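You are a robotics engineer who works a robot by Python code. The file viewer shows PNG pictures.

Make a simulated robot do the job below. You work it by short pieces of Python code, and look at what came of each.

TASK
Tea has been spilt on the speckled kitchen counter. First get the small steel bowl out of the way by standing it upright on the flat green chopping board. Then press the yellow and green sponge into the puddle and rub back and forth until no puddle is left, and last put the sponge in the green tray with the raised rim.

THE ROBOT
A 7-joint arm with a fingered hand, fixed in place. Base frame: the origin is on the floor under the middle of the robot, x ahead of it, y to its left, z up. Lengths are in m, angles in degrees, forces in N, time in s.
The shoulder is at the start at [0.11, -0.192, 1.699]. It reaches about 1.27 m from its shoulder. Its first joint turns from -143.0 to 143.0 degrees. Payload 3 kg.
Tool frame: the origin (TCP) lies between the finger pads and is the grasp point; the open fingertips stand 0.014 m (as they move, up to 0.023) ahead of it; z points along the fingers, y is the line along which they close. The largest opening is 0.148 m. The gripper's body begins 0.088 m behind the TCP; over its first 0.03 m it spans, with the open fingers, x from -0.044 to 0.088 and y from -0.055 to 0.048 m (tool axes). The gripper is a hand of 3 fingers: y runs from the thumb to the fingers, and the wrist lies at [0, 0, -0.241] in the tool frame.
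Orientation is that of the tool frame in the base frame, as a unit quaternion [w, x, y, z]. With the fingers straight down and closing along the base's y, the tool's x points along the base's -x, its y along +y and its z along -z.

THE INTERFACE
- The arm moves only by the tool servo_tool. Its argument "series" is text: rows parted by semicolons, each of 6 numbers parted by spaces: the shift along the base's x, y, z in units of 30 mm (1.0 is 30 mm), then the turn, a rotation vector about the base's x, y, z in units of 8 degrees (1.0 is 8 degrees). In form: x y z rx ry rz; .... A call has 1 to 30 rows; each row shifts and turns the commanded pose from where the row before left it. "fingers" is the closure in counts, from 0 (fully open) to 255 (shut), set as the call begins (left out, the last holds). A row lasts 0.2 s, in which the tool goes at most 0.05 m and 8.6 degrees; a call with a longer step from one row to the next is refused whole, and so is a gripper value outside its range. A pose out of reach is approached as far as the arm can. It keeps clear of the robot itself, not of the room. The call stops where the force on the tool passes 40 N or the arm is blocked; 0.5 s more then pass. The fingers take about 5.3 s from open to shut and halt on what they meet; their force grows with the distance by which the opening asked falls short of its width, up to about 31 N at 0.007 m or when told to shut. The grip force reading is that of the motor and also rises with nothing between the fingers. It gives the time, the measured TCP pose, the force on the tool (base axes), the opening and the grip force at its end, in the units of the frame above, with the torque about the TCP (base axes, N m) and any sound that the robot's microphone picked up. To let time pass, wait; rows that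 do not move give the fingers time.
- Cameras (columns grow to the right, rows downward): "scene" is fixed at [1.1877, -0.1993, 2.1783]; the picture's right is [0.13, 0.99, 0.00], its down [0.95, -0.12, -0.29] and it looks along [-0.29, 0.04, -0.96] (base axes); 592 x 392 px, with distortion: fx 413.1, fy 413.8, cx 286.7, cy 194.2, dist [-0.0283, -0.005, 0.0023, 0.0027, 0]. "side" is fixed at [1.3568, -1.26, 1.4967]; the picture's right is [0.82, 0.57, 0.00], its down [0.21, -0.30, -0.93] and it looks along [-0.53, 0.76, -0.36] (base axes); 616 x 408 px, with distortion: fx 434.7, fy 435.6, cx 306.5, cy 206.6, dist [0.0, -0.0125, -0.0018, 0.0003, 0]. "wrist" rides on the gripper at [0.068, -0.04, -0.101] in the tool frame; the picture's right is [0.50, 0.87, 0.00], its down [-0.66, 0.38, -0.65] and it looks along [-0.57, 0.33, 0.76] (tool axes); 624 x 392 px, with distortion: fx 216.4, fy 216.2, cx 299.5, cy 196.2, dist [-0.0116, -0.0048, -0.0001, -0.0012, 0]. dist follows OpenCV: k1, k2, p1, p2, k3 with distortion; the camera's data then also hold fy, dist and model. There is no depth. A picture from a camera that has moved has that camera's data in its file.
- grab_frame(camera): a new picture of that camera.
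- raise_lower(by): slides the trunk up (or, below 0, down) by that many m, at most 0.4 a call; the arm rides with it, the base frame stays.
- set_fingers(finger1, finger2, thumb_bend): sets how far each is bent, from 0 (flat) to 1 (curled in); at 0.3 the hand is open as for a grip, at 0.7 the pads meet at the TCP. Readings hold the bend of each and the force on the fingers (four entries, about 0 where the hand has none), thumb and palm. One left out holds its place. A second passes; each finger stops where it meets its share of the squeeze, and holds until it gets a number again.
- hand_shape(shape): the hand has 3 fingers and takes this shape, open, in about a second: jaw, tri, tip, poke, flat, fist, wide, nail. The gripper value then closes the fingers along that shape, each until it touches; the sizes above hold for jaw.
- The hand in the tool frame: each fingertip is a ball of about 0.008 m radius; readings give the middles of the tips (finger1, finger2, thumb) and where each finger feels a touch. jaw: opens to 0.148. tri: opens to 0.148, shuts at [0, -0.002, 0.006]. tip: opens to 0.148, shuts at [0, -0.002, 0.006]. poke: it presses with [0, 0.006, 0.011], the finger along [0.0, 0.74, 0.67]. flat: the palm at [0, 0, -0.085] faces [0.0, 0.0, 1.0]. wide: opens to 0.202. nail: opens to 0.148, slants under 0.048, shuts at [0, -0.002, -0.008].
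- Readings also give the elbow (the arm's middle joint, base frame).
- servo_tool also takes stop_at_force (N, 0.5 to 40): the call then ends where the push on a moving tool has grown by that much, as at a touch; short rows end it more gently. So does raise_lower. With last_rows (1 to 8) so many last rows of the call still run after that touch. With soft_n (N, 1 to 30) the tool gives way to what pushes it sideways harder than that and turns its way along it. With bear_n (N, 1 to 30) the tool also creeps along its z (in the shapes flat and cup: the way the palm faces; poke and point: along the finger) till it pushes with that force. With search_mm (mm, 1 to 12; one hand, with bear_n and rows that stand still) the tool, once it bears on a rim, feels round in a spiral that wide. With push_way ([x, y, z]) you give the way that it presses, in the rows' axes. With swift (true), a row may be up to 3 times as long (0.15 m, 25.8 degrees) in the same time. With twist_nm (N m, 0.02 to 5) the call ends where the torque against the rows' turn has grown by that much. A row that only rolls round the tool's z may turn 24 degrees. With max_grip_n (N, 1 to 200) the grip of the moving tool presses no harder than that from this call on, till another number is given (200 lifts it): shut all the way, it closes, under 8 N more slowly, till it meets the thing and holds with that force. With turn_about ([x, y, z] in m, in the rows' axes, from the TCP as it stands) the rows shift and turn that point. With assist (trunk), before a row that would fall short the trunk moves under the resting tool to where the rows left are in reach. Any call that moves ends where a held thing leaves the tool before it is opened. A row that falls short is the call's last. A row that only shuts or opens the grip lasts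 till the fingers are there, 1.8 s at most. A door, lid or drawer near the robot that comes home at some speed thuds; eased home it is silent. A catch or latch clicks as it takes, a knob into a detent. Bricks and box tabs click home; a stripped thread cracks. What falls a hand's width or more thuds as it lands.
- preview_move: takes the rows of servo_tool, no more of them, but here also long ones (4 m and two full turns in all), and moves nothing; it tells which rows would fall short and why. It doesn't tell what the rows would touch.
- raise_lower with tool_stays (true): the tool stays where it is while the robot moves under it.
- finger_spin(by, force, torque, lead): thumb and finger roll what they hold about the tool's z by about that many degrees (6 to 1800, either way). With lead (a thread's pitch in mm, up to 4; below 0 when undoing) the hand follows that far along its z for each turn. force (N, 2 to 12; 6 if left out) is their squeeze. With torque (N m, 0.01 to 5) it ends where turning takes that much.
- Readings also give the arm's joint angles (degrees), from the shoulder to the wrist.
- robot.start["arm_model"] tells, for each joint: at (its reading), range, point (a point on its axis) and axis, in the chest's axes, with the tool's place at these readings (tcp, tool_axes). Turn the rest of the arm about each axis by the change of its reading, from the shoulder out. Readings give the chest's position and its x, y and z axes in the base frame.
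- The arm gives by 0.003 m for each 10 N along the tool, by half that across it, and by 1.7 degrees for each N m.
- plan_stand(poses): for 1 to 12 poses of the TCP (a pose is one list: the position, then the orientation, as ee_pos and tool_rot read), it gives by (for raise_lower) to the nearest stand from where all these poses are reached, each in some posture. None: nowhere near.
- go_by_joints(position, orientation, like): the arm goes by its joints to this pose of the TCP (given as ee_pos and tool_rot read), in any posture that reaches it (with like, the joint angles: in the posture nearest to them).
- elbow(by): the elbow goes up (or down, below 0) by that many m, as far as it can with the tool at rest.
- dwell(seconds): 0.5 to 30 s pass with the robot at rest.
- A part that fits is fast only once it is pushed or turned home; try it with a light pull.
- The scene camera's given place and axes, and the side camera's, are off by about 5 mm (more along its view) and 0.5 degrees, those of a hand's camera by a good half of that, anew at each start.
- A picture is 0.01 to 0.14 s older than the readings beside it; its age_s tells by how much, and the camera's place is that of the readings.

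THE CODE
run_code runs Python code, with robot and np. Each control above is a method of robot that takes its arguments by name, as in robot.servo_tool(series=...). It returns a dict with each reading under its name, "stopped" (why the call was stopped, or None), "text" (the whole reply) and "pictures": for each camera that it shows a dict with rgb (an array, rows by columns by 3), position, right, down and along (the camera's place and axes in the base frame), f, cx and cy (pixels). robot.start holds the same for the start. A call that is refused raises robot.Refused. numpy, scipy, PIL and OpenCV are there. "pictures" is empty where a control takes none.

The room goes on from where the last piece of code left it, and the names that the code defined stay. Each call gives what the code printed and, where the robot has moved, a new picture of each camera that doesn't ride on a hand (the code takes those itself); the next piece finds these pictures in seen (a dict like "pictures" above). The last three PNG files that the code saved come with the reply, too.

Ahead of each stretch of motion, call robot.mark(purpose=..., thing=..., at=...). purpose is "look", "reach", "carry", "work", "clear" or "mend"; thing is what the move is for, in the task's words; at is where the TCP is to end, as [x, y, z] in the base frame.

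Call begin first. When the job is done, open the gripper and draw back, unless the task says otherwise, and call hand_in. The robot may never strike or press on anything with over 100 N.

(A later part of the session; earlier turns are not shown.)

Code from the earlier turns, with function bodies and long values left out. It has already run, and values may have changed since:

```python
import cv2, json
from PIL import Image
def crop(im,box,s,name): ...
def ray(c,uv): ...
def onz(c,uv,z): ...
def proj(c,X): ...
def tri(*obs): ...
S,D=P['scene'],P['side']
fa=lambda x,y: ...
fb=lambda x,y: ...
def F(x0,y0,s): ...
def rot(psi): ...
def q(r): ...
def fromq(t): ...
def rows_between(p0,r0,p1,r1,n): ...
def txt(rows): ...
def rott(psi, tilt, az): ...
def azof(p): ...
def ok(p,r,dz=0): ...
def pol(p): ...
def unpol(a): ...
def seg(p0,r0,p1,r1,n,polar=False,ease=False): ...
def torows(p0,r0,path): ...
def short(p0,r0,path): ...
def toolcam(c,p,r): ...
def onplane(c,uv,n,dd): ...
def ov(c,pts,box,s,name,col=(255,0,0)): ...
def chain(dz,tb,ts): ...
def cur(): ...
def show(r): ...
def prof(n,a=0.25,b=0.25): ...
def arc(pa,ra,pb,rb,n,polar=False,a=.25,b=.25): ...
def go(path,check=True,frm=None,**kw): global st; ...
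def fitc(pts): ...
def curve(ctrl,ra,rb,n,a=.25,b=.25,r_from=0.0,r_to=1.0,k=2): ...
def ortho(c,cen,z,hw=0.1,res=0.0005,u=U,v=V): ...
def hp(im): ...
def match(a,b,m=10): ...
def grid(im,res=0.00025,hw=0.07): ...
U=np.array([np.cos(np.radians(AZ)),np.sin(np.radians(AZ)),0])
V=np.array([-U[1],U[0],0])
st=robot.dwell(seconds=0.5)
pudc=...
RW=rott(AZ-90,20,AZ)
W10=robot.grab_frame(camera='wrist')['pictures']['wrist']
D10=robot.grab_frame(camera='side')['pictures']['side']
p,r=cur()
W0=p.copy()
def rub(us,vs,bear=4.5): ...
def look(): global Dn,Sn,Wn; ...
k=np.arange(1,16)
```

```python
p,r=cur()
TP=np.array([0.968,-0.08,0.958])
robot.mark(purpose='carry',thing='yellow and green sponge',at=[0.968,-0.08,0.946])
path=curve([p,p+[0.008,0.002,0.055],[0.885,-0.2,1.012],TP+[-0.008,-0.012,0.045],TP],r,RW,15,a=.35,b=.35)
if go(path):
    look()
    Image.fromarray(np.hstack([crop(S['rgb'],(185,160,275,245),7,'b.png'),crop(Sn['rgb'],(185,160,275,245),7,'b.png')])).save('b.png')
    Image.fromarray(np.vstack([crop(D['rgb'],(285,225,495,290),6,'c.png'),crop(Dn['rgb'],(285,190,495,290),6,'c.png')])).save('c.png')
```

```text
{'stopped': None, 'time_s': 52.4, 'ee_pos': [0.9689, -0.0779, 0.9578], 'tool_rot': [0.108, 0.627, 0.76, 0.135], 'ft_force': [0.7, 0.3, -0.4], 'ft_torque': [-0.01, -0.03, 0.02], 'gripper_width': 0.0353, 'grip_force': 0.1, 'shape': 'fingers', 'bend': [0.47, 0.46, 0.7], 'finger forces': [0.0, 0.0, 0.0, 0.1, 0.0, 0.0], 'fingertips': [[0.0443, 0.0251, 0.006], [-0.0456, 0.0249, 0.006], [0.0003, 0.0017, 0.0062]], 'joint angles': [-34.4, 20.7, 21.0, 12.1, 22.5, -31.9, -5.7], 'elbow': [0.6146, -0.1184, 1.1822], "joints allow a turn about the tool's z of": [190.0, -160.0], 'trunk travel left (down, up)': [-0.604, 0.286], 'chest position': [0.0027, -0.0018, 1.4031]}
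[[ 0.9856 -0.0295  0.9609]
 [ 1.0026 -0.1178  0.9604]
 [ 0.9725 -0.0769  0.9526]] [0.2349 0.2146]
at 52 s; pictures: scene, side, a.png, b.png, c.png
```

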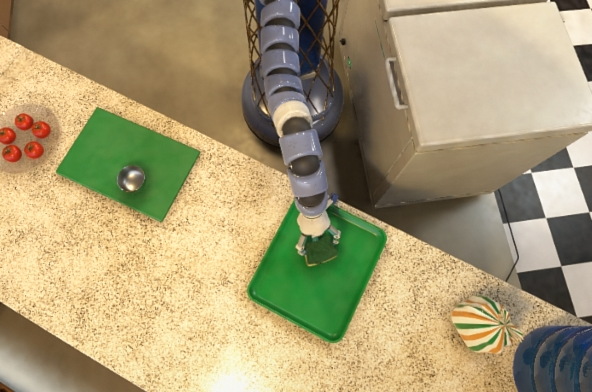

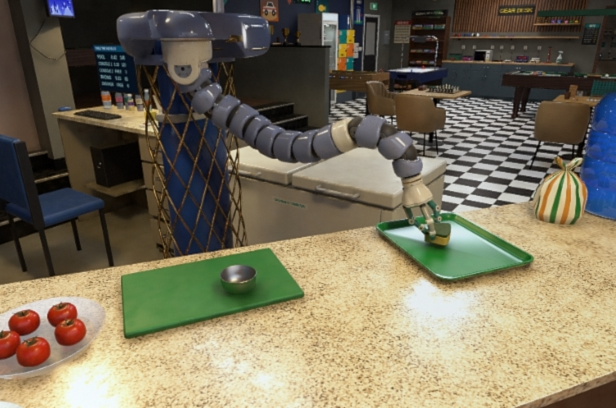

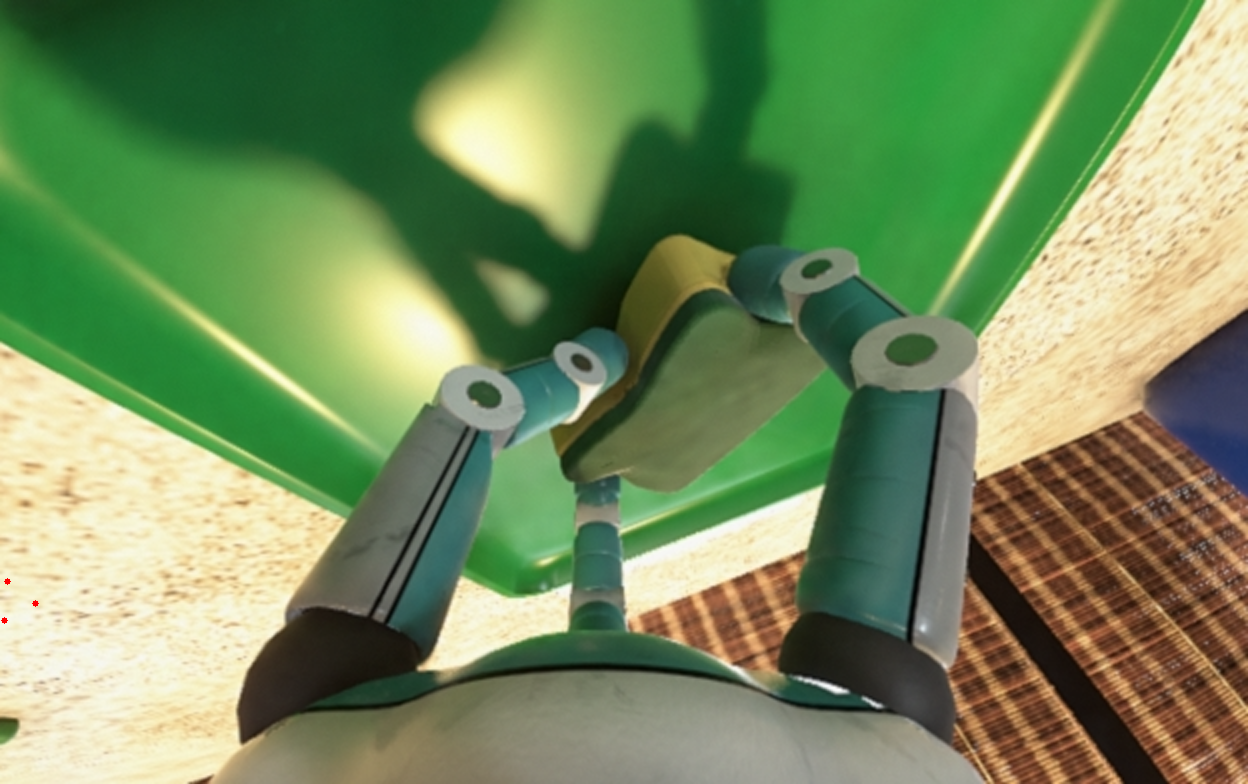

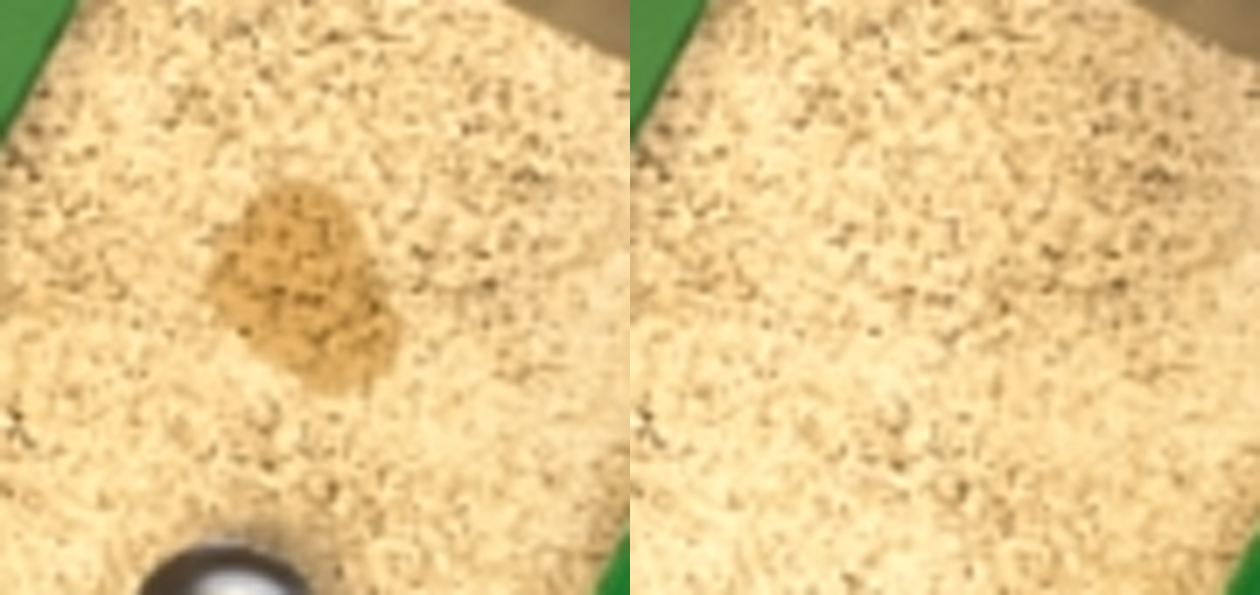

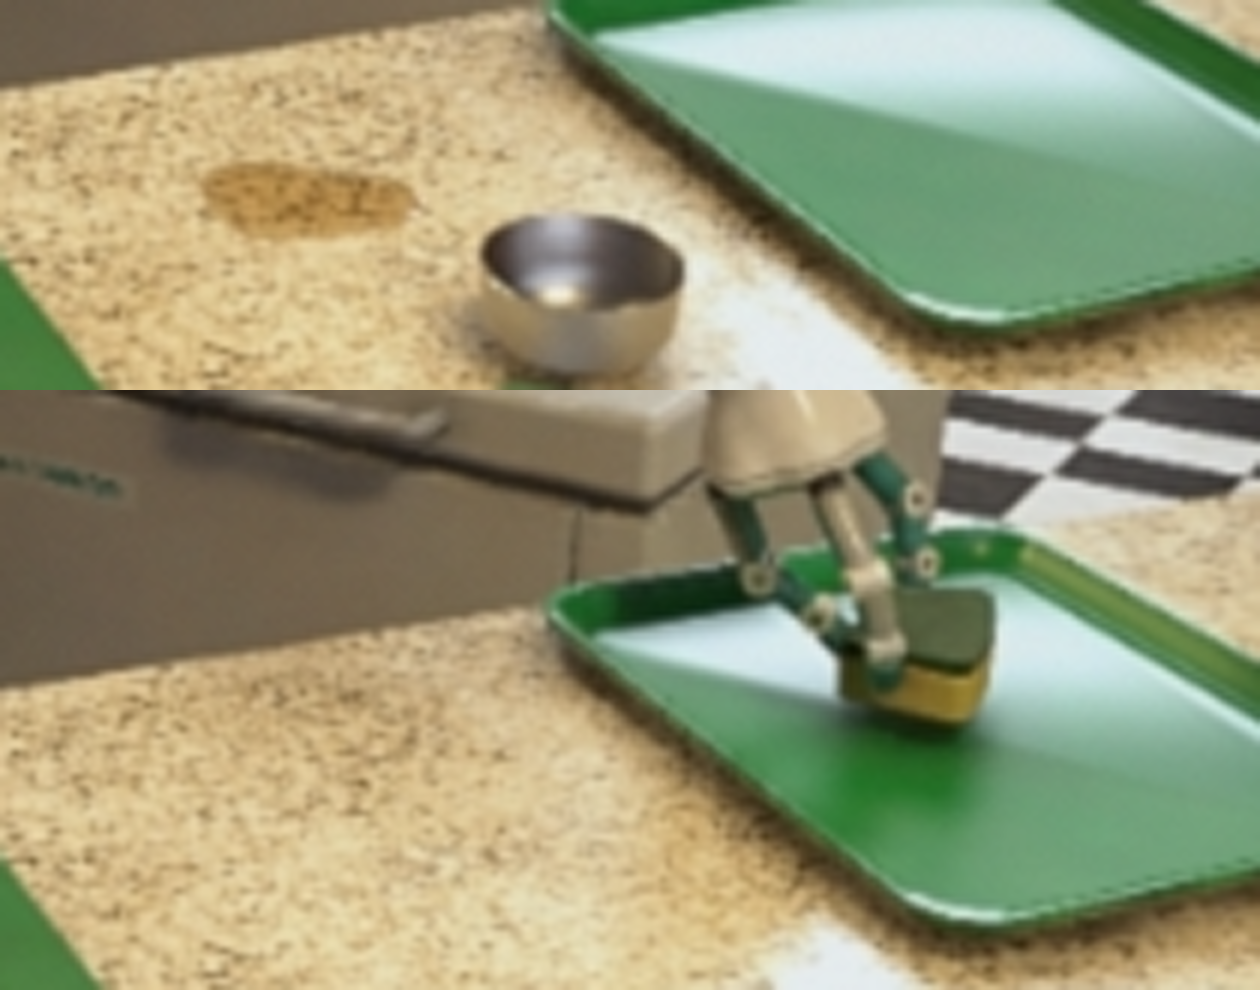

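```python
def tint(im):
    f=cv2.GaussianBlur(im.astype(np.float32),(0,0),0.8);return f[...,2]/f[...,0]
rowsI=[]
for a,b,box in [(S,Sn,(185,160,275,245)),(D,Dn,(292,215,382,300))]:
    x0,y0,x1,y1=box
    ta,tb=tint(a['rgb'])[y0:y1,x0:x1],tint(b['rgb'])[y0:y1,x0:x1]
    rowsI.append(np.hstack([np.clip((ta-.35)/.45,0,1),np.clip((tb-.35)/.45,0,1),np.clip(.5+(tb-ta)*4,0,1)]))
Image.fromarray(cv2.resize((np.vstack(rowsI)*255).astype(np.uint8),None,fx=5,fy=5,interpolation=cv2.INTER_CUBIC)).save('a.png')
```

```text
at 52 s; pictures: a.png
```

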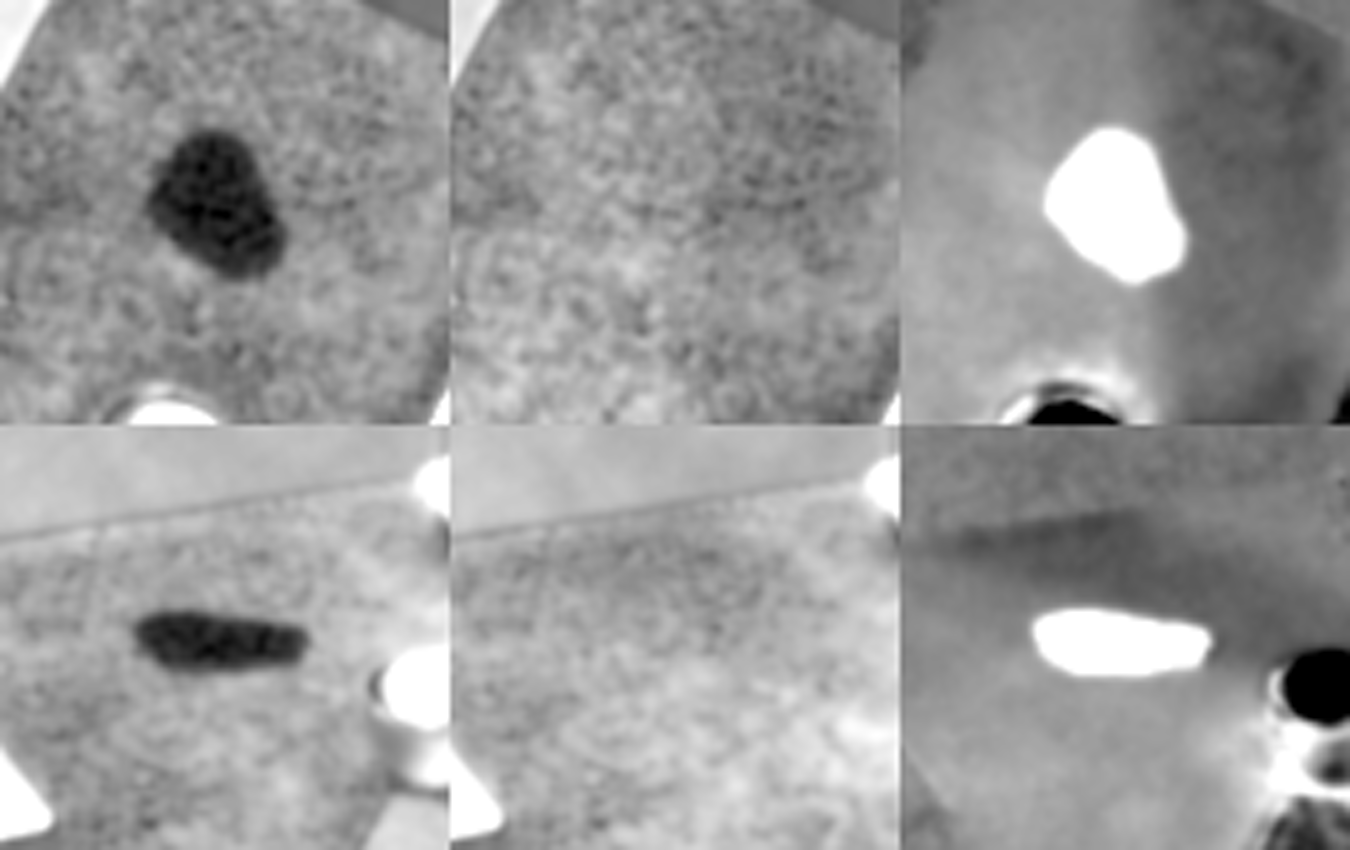

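```python
p,r=cur()
robot.mark(purpose='carry',thing='yellow and green sponge',at=[float(p[0]),float(p[1]),0.945])
go(seg(p,r,np.r_[p[:2],0.945],r,5),stop_at_force=2.5)
robot.mark(purpose='clear',thing='yellow and green sponge',at=[0.9,-0.085,1.13])
st=robot.set_fingers(finger1=0.3,finger2=0.3);show(st)
look();crop(Dn['rgb'],(380,180,500,280),8,'c.png');crop(Sn['rgb'],(270,200,370,300),8,'b.png');
```

```text
{'stopped': None, 'time_s': 54.1, 'ee_pos': [0.9679, -0.0776, 0.9434], 'tool_rot': [0.109, 0.626, 0.76, 0.136], 'ft_force': [0.2, -0.8, 1.9], 'ft_torque': [0.03, -0.05, -0.04], 'gripper_width': 0.035, 'grip_force': 0.0, 'shape': 'fingers', 'bend': [0.47, 0.46, 0.7], 'finger forces': [0.1, 0.0, 0.0, 0.1, 0.0, 0.1], 'fingertips': [[0.0443, 0.0251, 0.006], [-0.0456, 0.0249, 0.006], [-0.0004, 0.0016, 0.0058]], 'joint angles': [-34.2, 20.4, 20.8, 11.9, 22.6, -31.3, -5.6], 'elbow': [0.6099, -0.1221, 1.1712], "joints allow a turn about the tool's z of": [190.0, -160.0], 'trunk travel left (down, up)': [-0.604, 0.286], 'chest position': [0.0024, -0.0018, 1.4032]}
{'stopped': None, 'time_s': 55.4, 'ee_pos': [0.9686, -0.0774, 0.9424], 'tool_rot': [0.109, 0.627, 0.76, 0.134], 'ft_force': [0.0, 0.1, 0.5], 'mean force': [0.06, -0.11, 0.49], 'ft_torque': [-0.01, 0.01, -0.03], 'gripper_width': 0.0559, 'grip_force': 0.0, 'shape': 'fingers', 'bend': [0.35, 0.33, 0.7], 'finger forces': [0.0, 0.0, 0.0, 0.0, 0.1, 0.1], 'fingertips': [[0.0631, 0.0359, 0.0067], [-0.0654, 0.0382, 0.0064], [-0.0002, 0.0036, 0.0051]], 'joint angles': [-34.2, 20.4, 20.8, 11.9, 22.6, -31.3, -5.6], 'elbow': [0.6087, -0.122, 1.1724], 'trunk travel left (down, up)': [-0.604, 0.286], 'chest position': [0.0027, -0.0018, 1.4031]}
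[[ 0.992  -0.0086  0.9485]
 [ 1.0185 -0.1344  0.9492]
 [ 0.9737 -0.0766  0.9388]] [0.2347 0.2152]
at 55 s; pictures: scene, side, a.png, c.png, b.png
```

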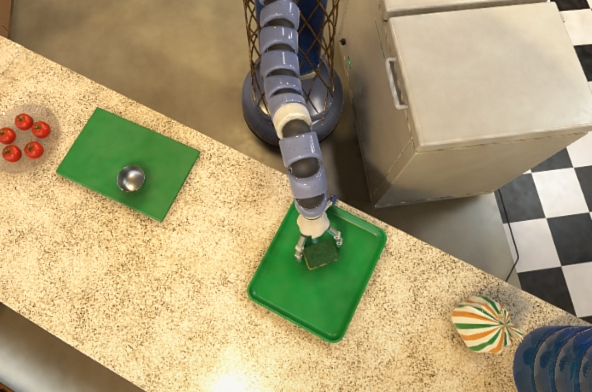

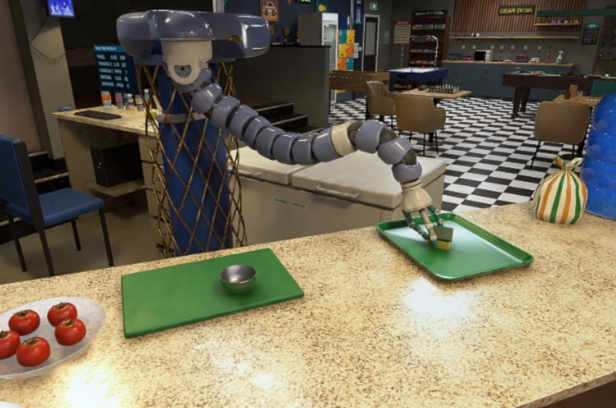

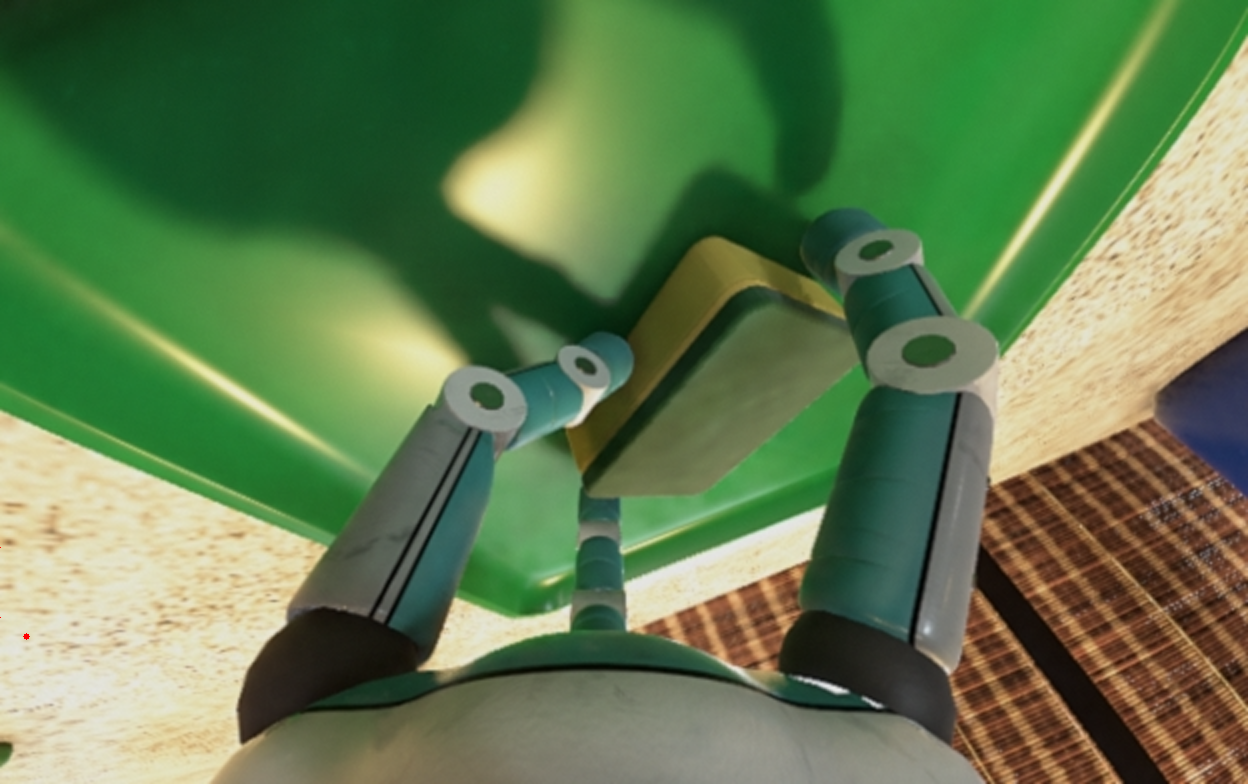

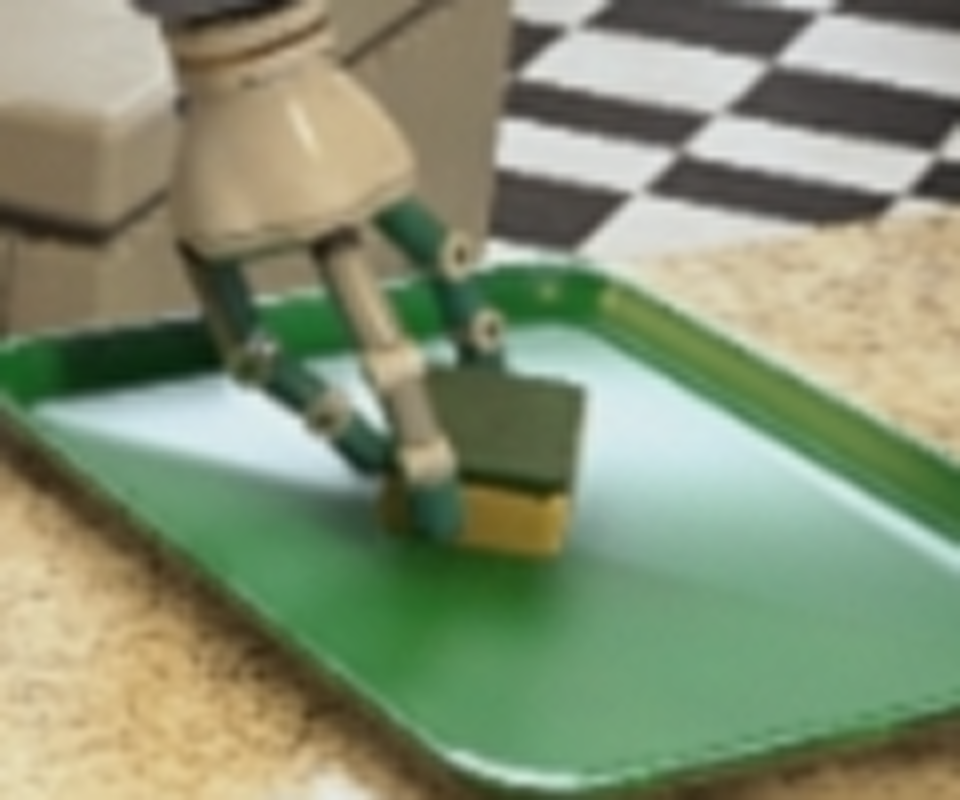

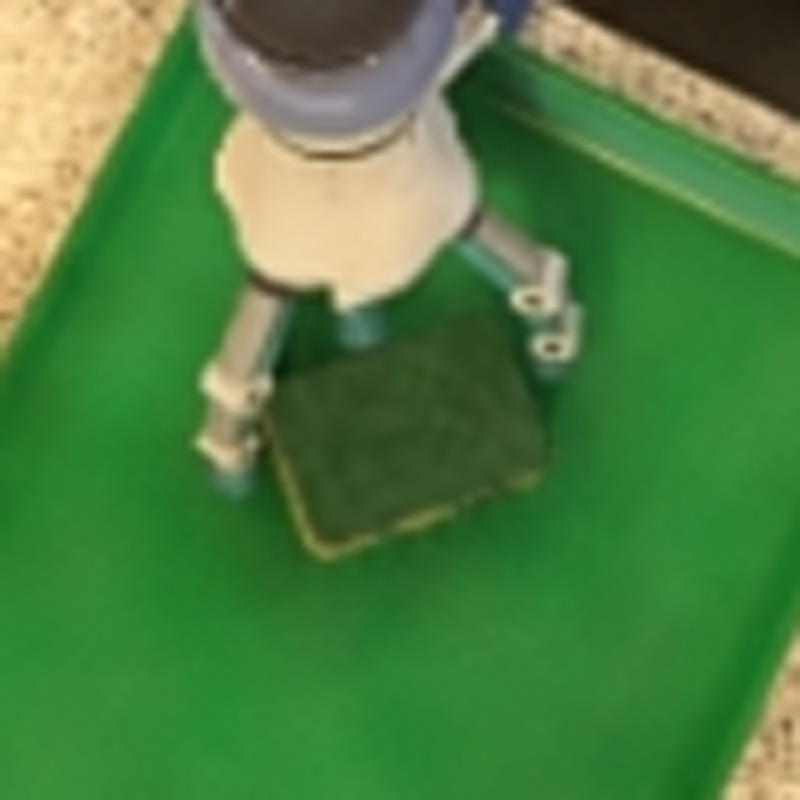

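```python
p,r=cur()
END=np.array([0.925,-0.085,1.14])
robot.mark(purpose='clear',thing='yellow and green sponge',at=END.tolist())
if go(arc(p,r,p-U*0.016+[0,0,0.045],r,3,a=.4,b=0.01)):
    p,r=cur()
    go(arc(p,r,END,r,9,a=.15,b=.5),fingers=0)
look();crop(Dn['rgb'],(110,150,550,345),3,'c.png');crop(Sn['rgb'],(40,90,400,350),3,'b.png');
```

```text
{'stopped': None, 'time_s': 56.8, 'ee_pos': [0.9516, -0.0817, 0.9892], 'tool_rot': [0.109, 0.627, 0.76, 0.134], 'ft_force': [-0.1, 0.6, -0.2], 'ft_torque': [0.03, -0.02, -0.02], 'gripper_width': 0.0648, 'grip_force': 0.0, 'shape': 'fingers', 'bend': [0.3, 0.3, 0.7], 'finger forces': [0.0, 0.0, 0.0, 0.1, 0.0, 0.0], 'fingertips': [[0.0695, 0.0405, 0.0062], [-0.0717, 0.0408, 0.0057], [-0.0002, 0.0036, 0.0051]], 'joint angles': [-34.0, 19.6, 22.3, 14.5, 26.6, -34.0, -2.7], 'elbow': [0.6027, -0.1377, 1.1891], "joints allow a turn about the tool's z of": [190.0, -170.0], 'trunk travel left (down, up)': [-0.614, 0.276], 'chest position': [0.0037, -0.0018, 1.4105]}
{'stopped': None, 'time_s': 58.9, 'ee_pos': [0.9259, -0.0841, 1.1398], 'tool_rot': [0.109, 0.627, 0.759, 0.135], 'ft_force': [0.4, 0.1, 0.2], 'ft_torque': [-0.01, 0.0, -0.02], 'gripper_width': 0.1475, 'grip_force': 0.0, 'shape': 'jaw', 'bend': [0.3, 0.3, 0.3], 'finger forces': [0.0, 0.0, 0.0, 0.0, 0.0, 0.0], 'fingertips': [[0.0712, 0.0409, 0.0061], [-0.0717, 0.0408, 0.0057], [0.0001, -0.0815, 0.0064]], 'joint angles': [-42.5, 23.1, 29.6, 15.2, 28.8, -39.0, -4.7], 'elbow': [0.5978, -0.1282, 1.2929], "joints allow a turn about the tool's z of": [190.0, -160.0], 'trunk travel left (down, up)': [-0.614, 0.276], 'chest position': [0.0036, -0.0016, 1.4102]}
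[[ 0.9522 -0.0065  1.1483]
 [ 0.979  -0.1469  1.1481]
 [ 0.8528 -0.098   1.1059]] [0.1915 0.2167]
at 59 s; pictures: scene, side, a.png, c.png, b.png
```

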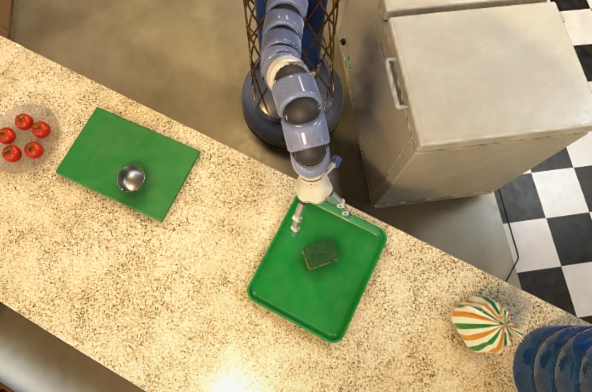

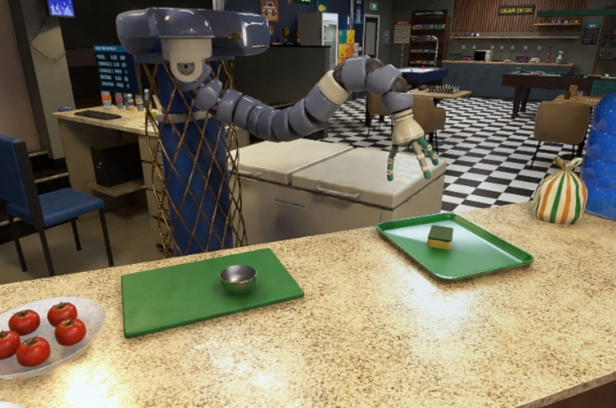

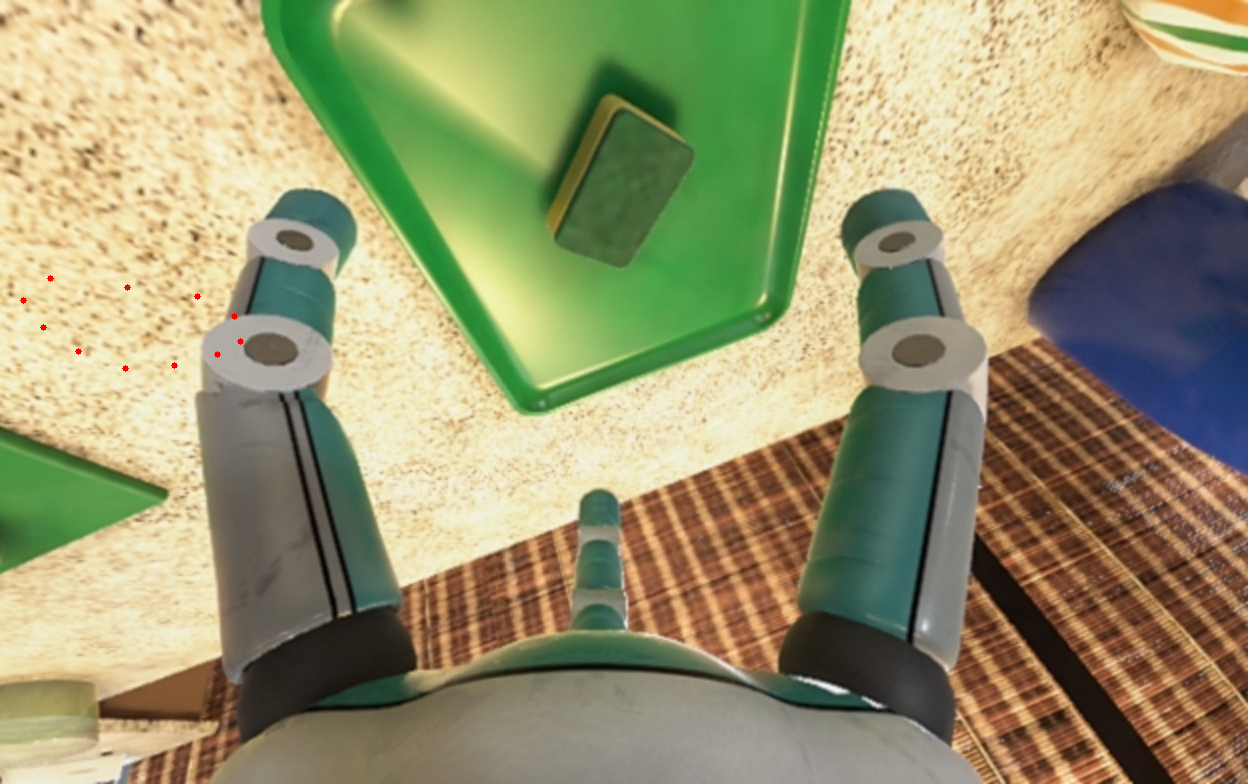

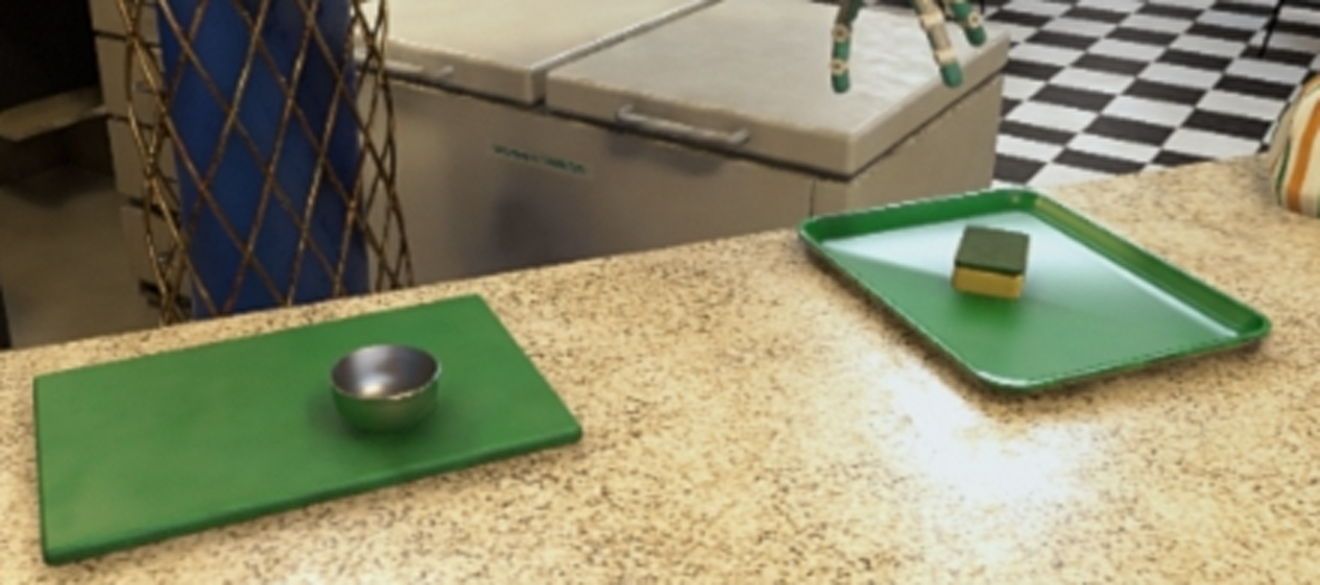

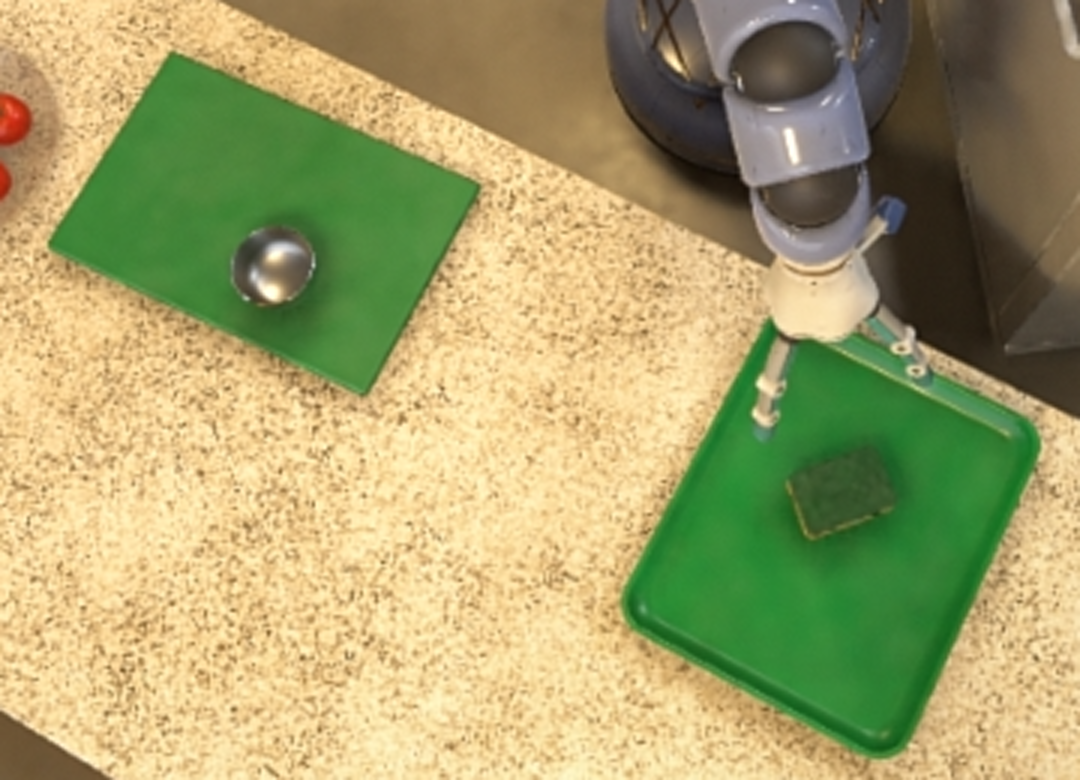

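Request:
hand_in()

```text
Handed in.
```

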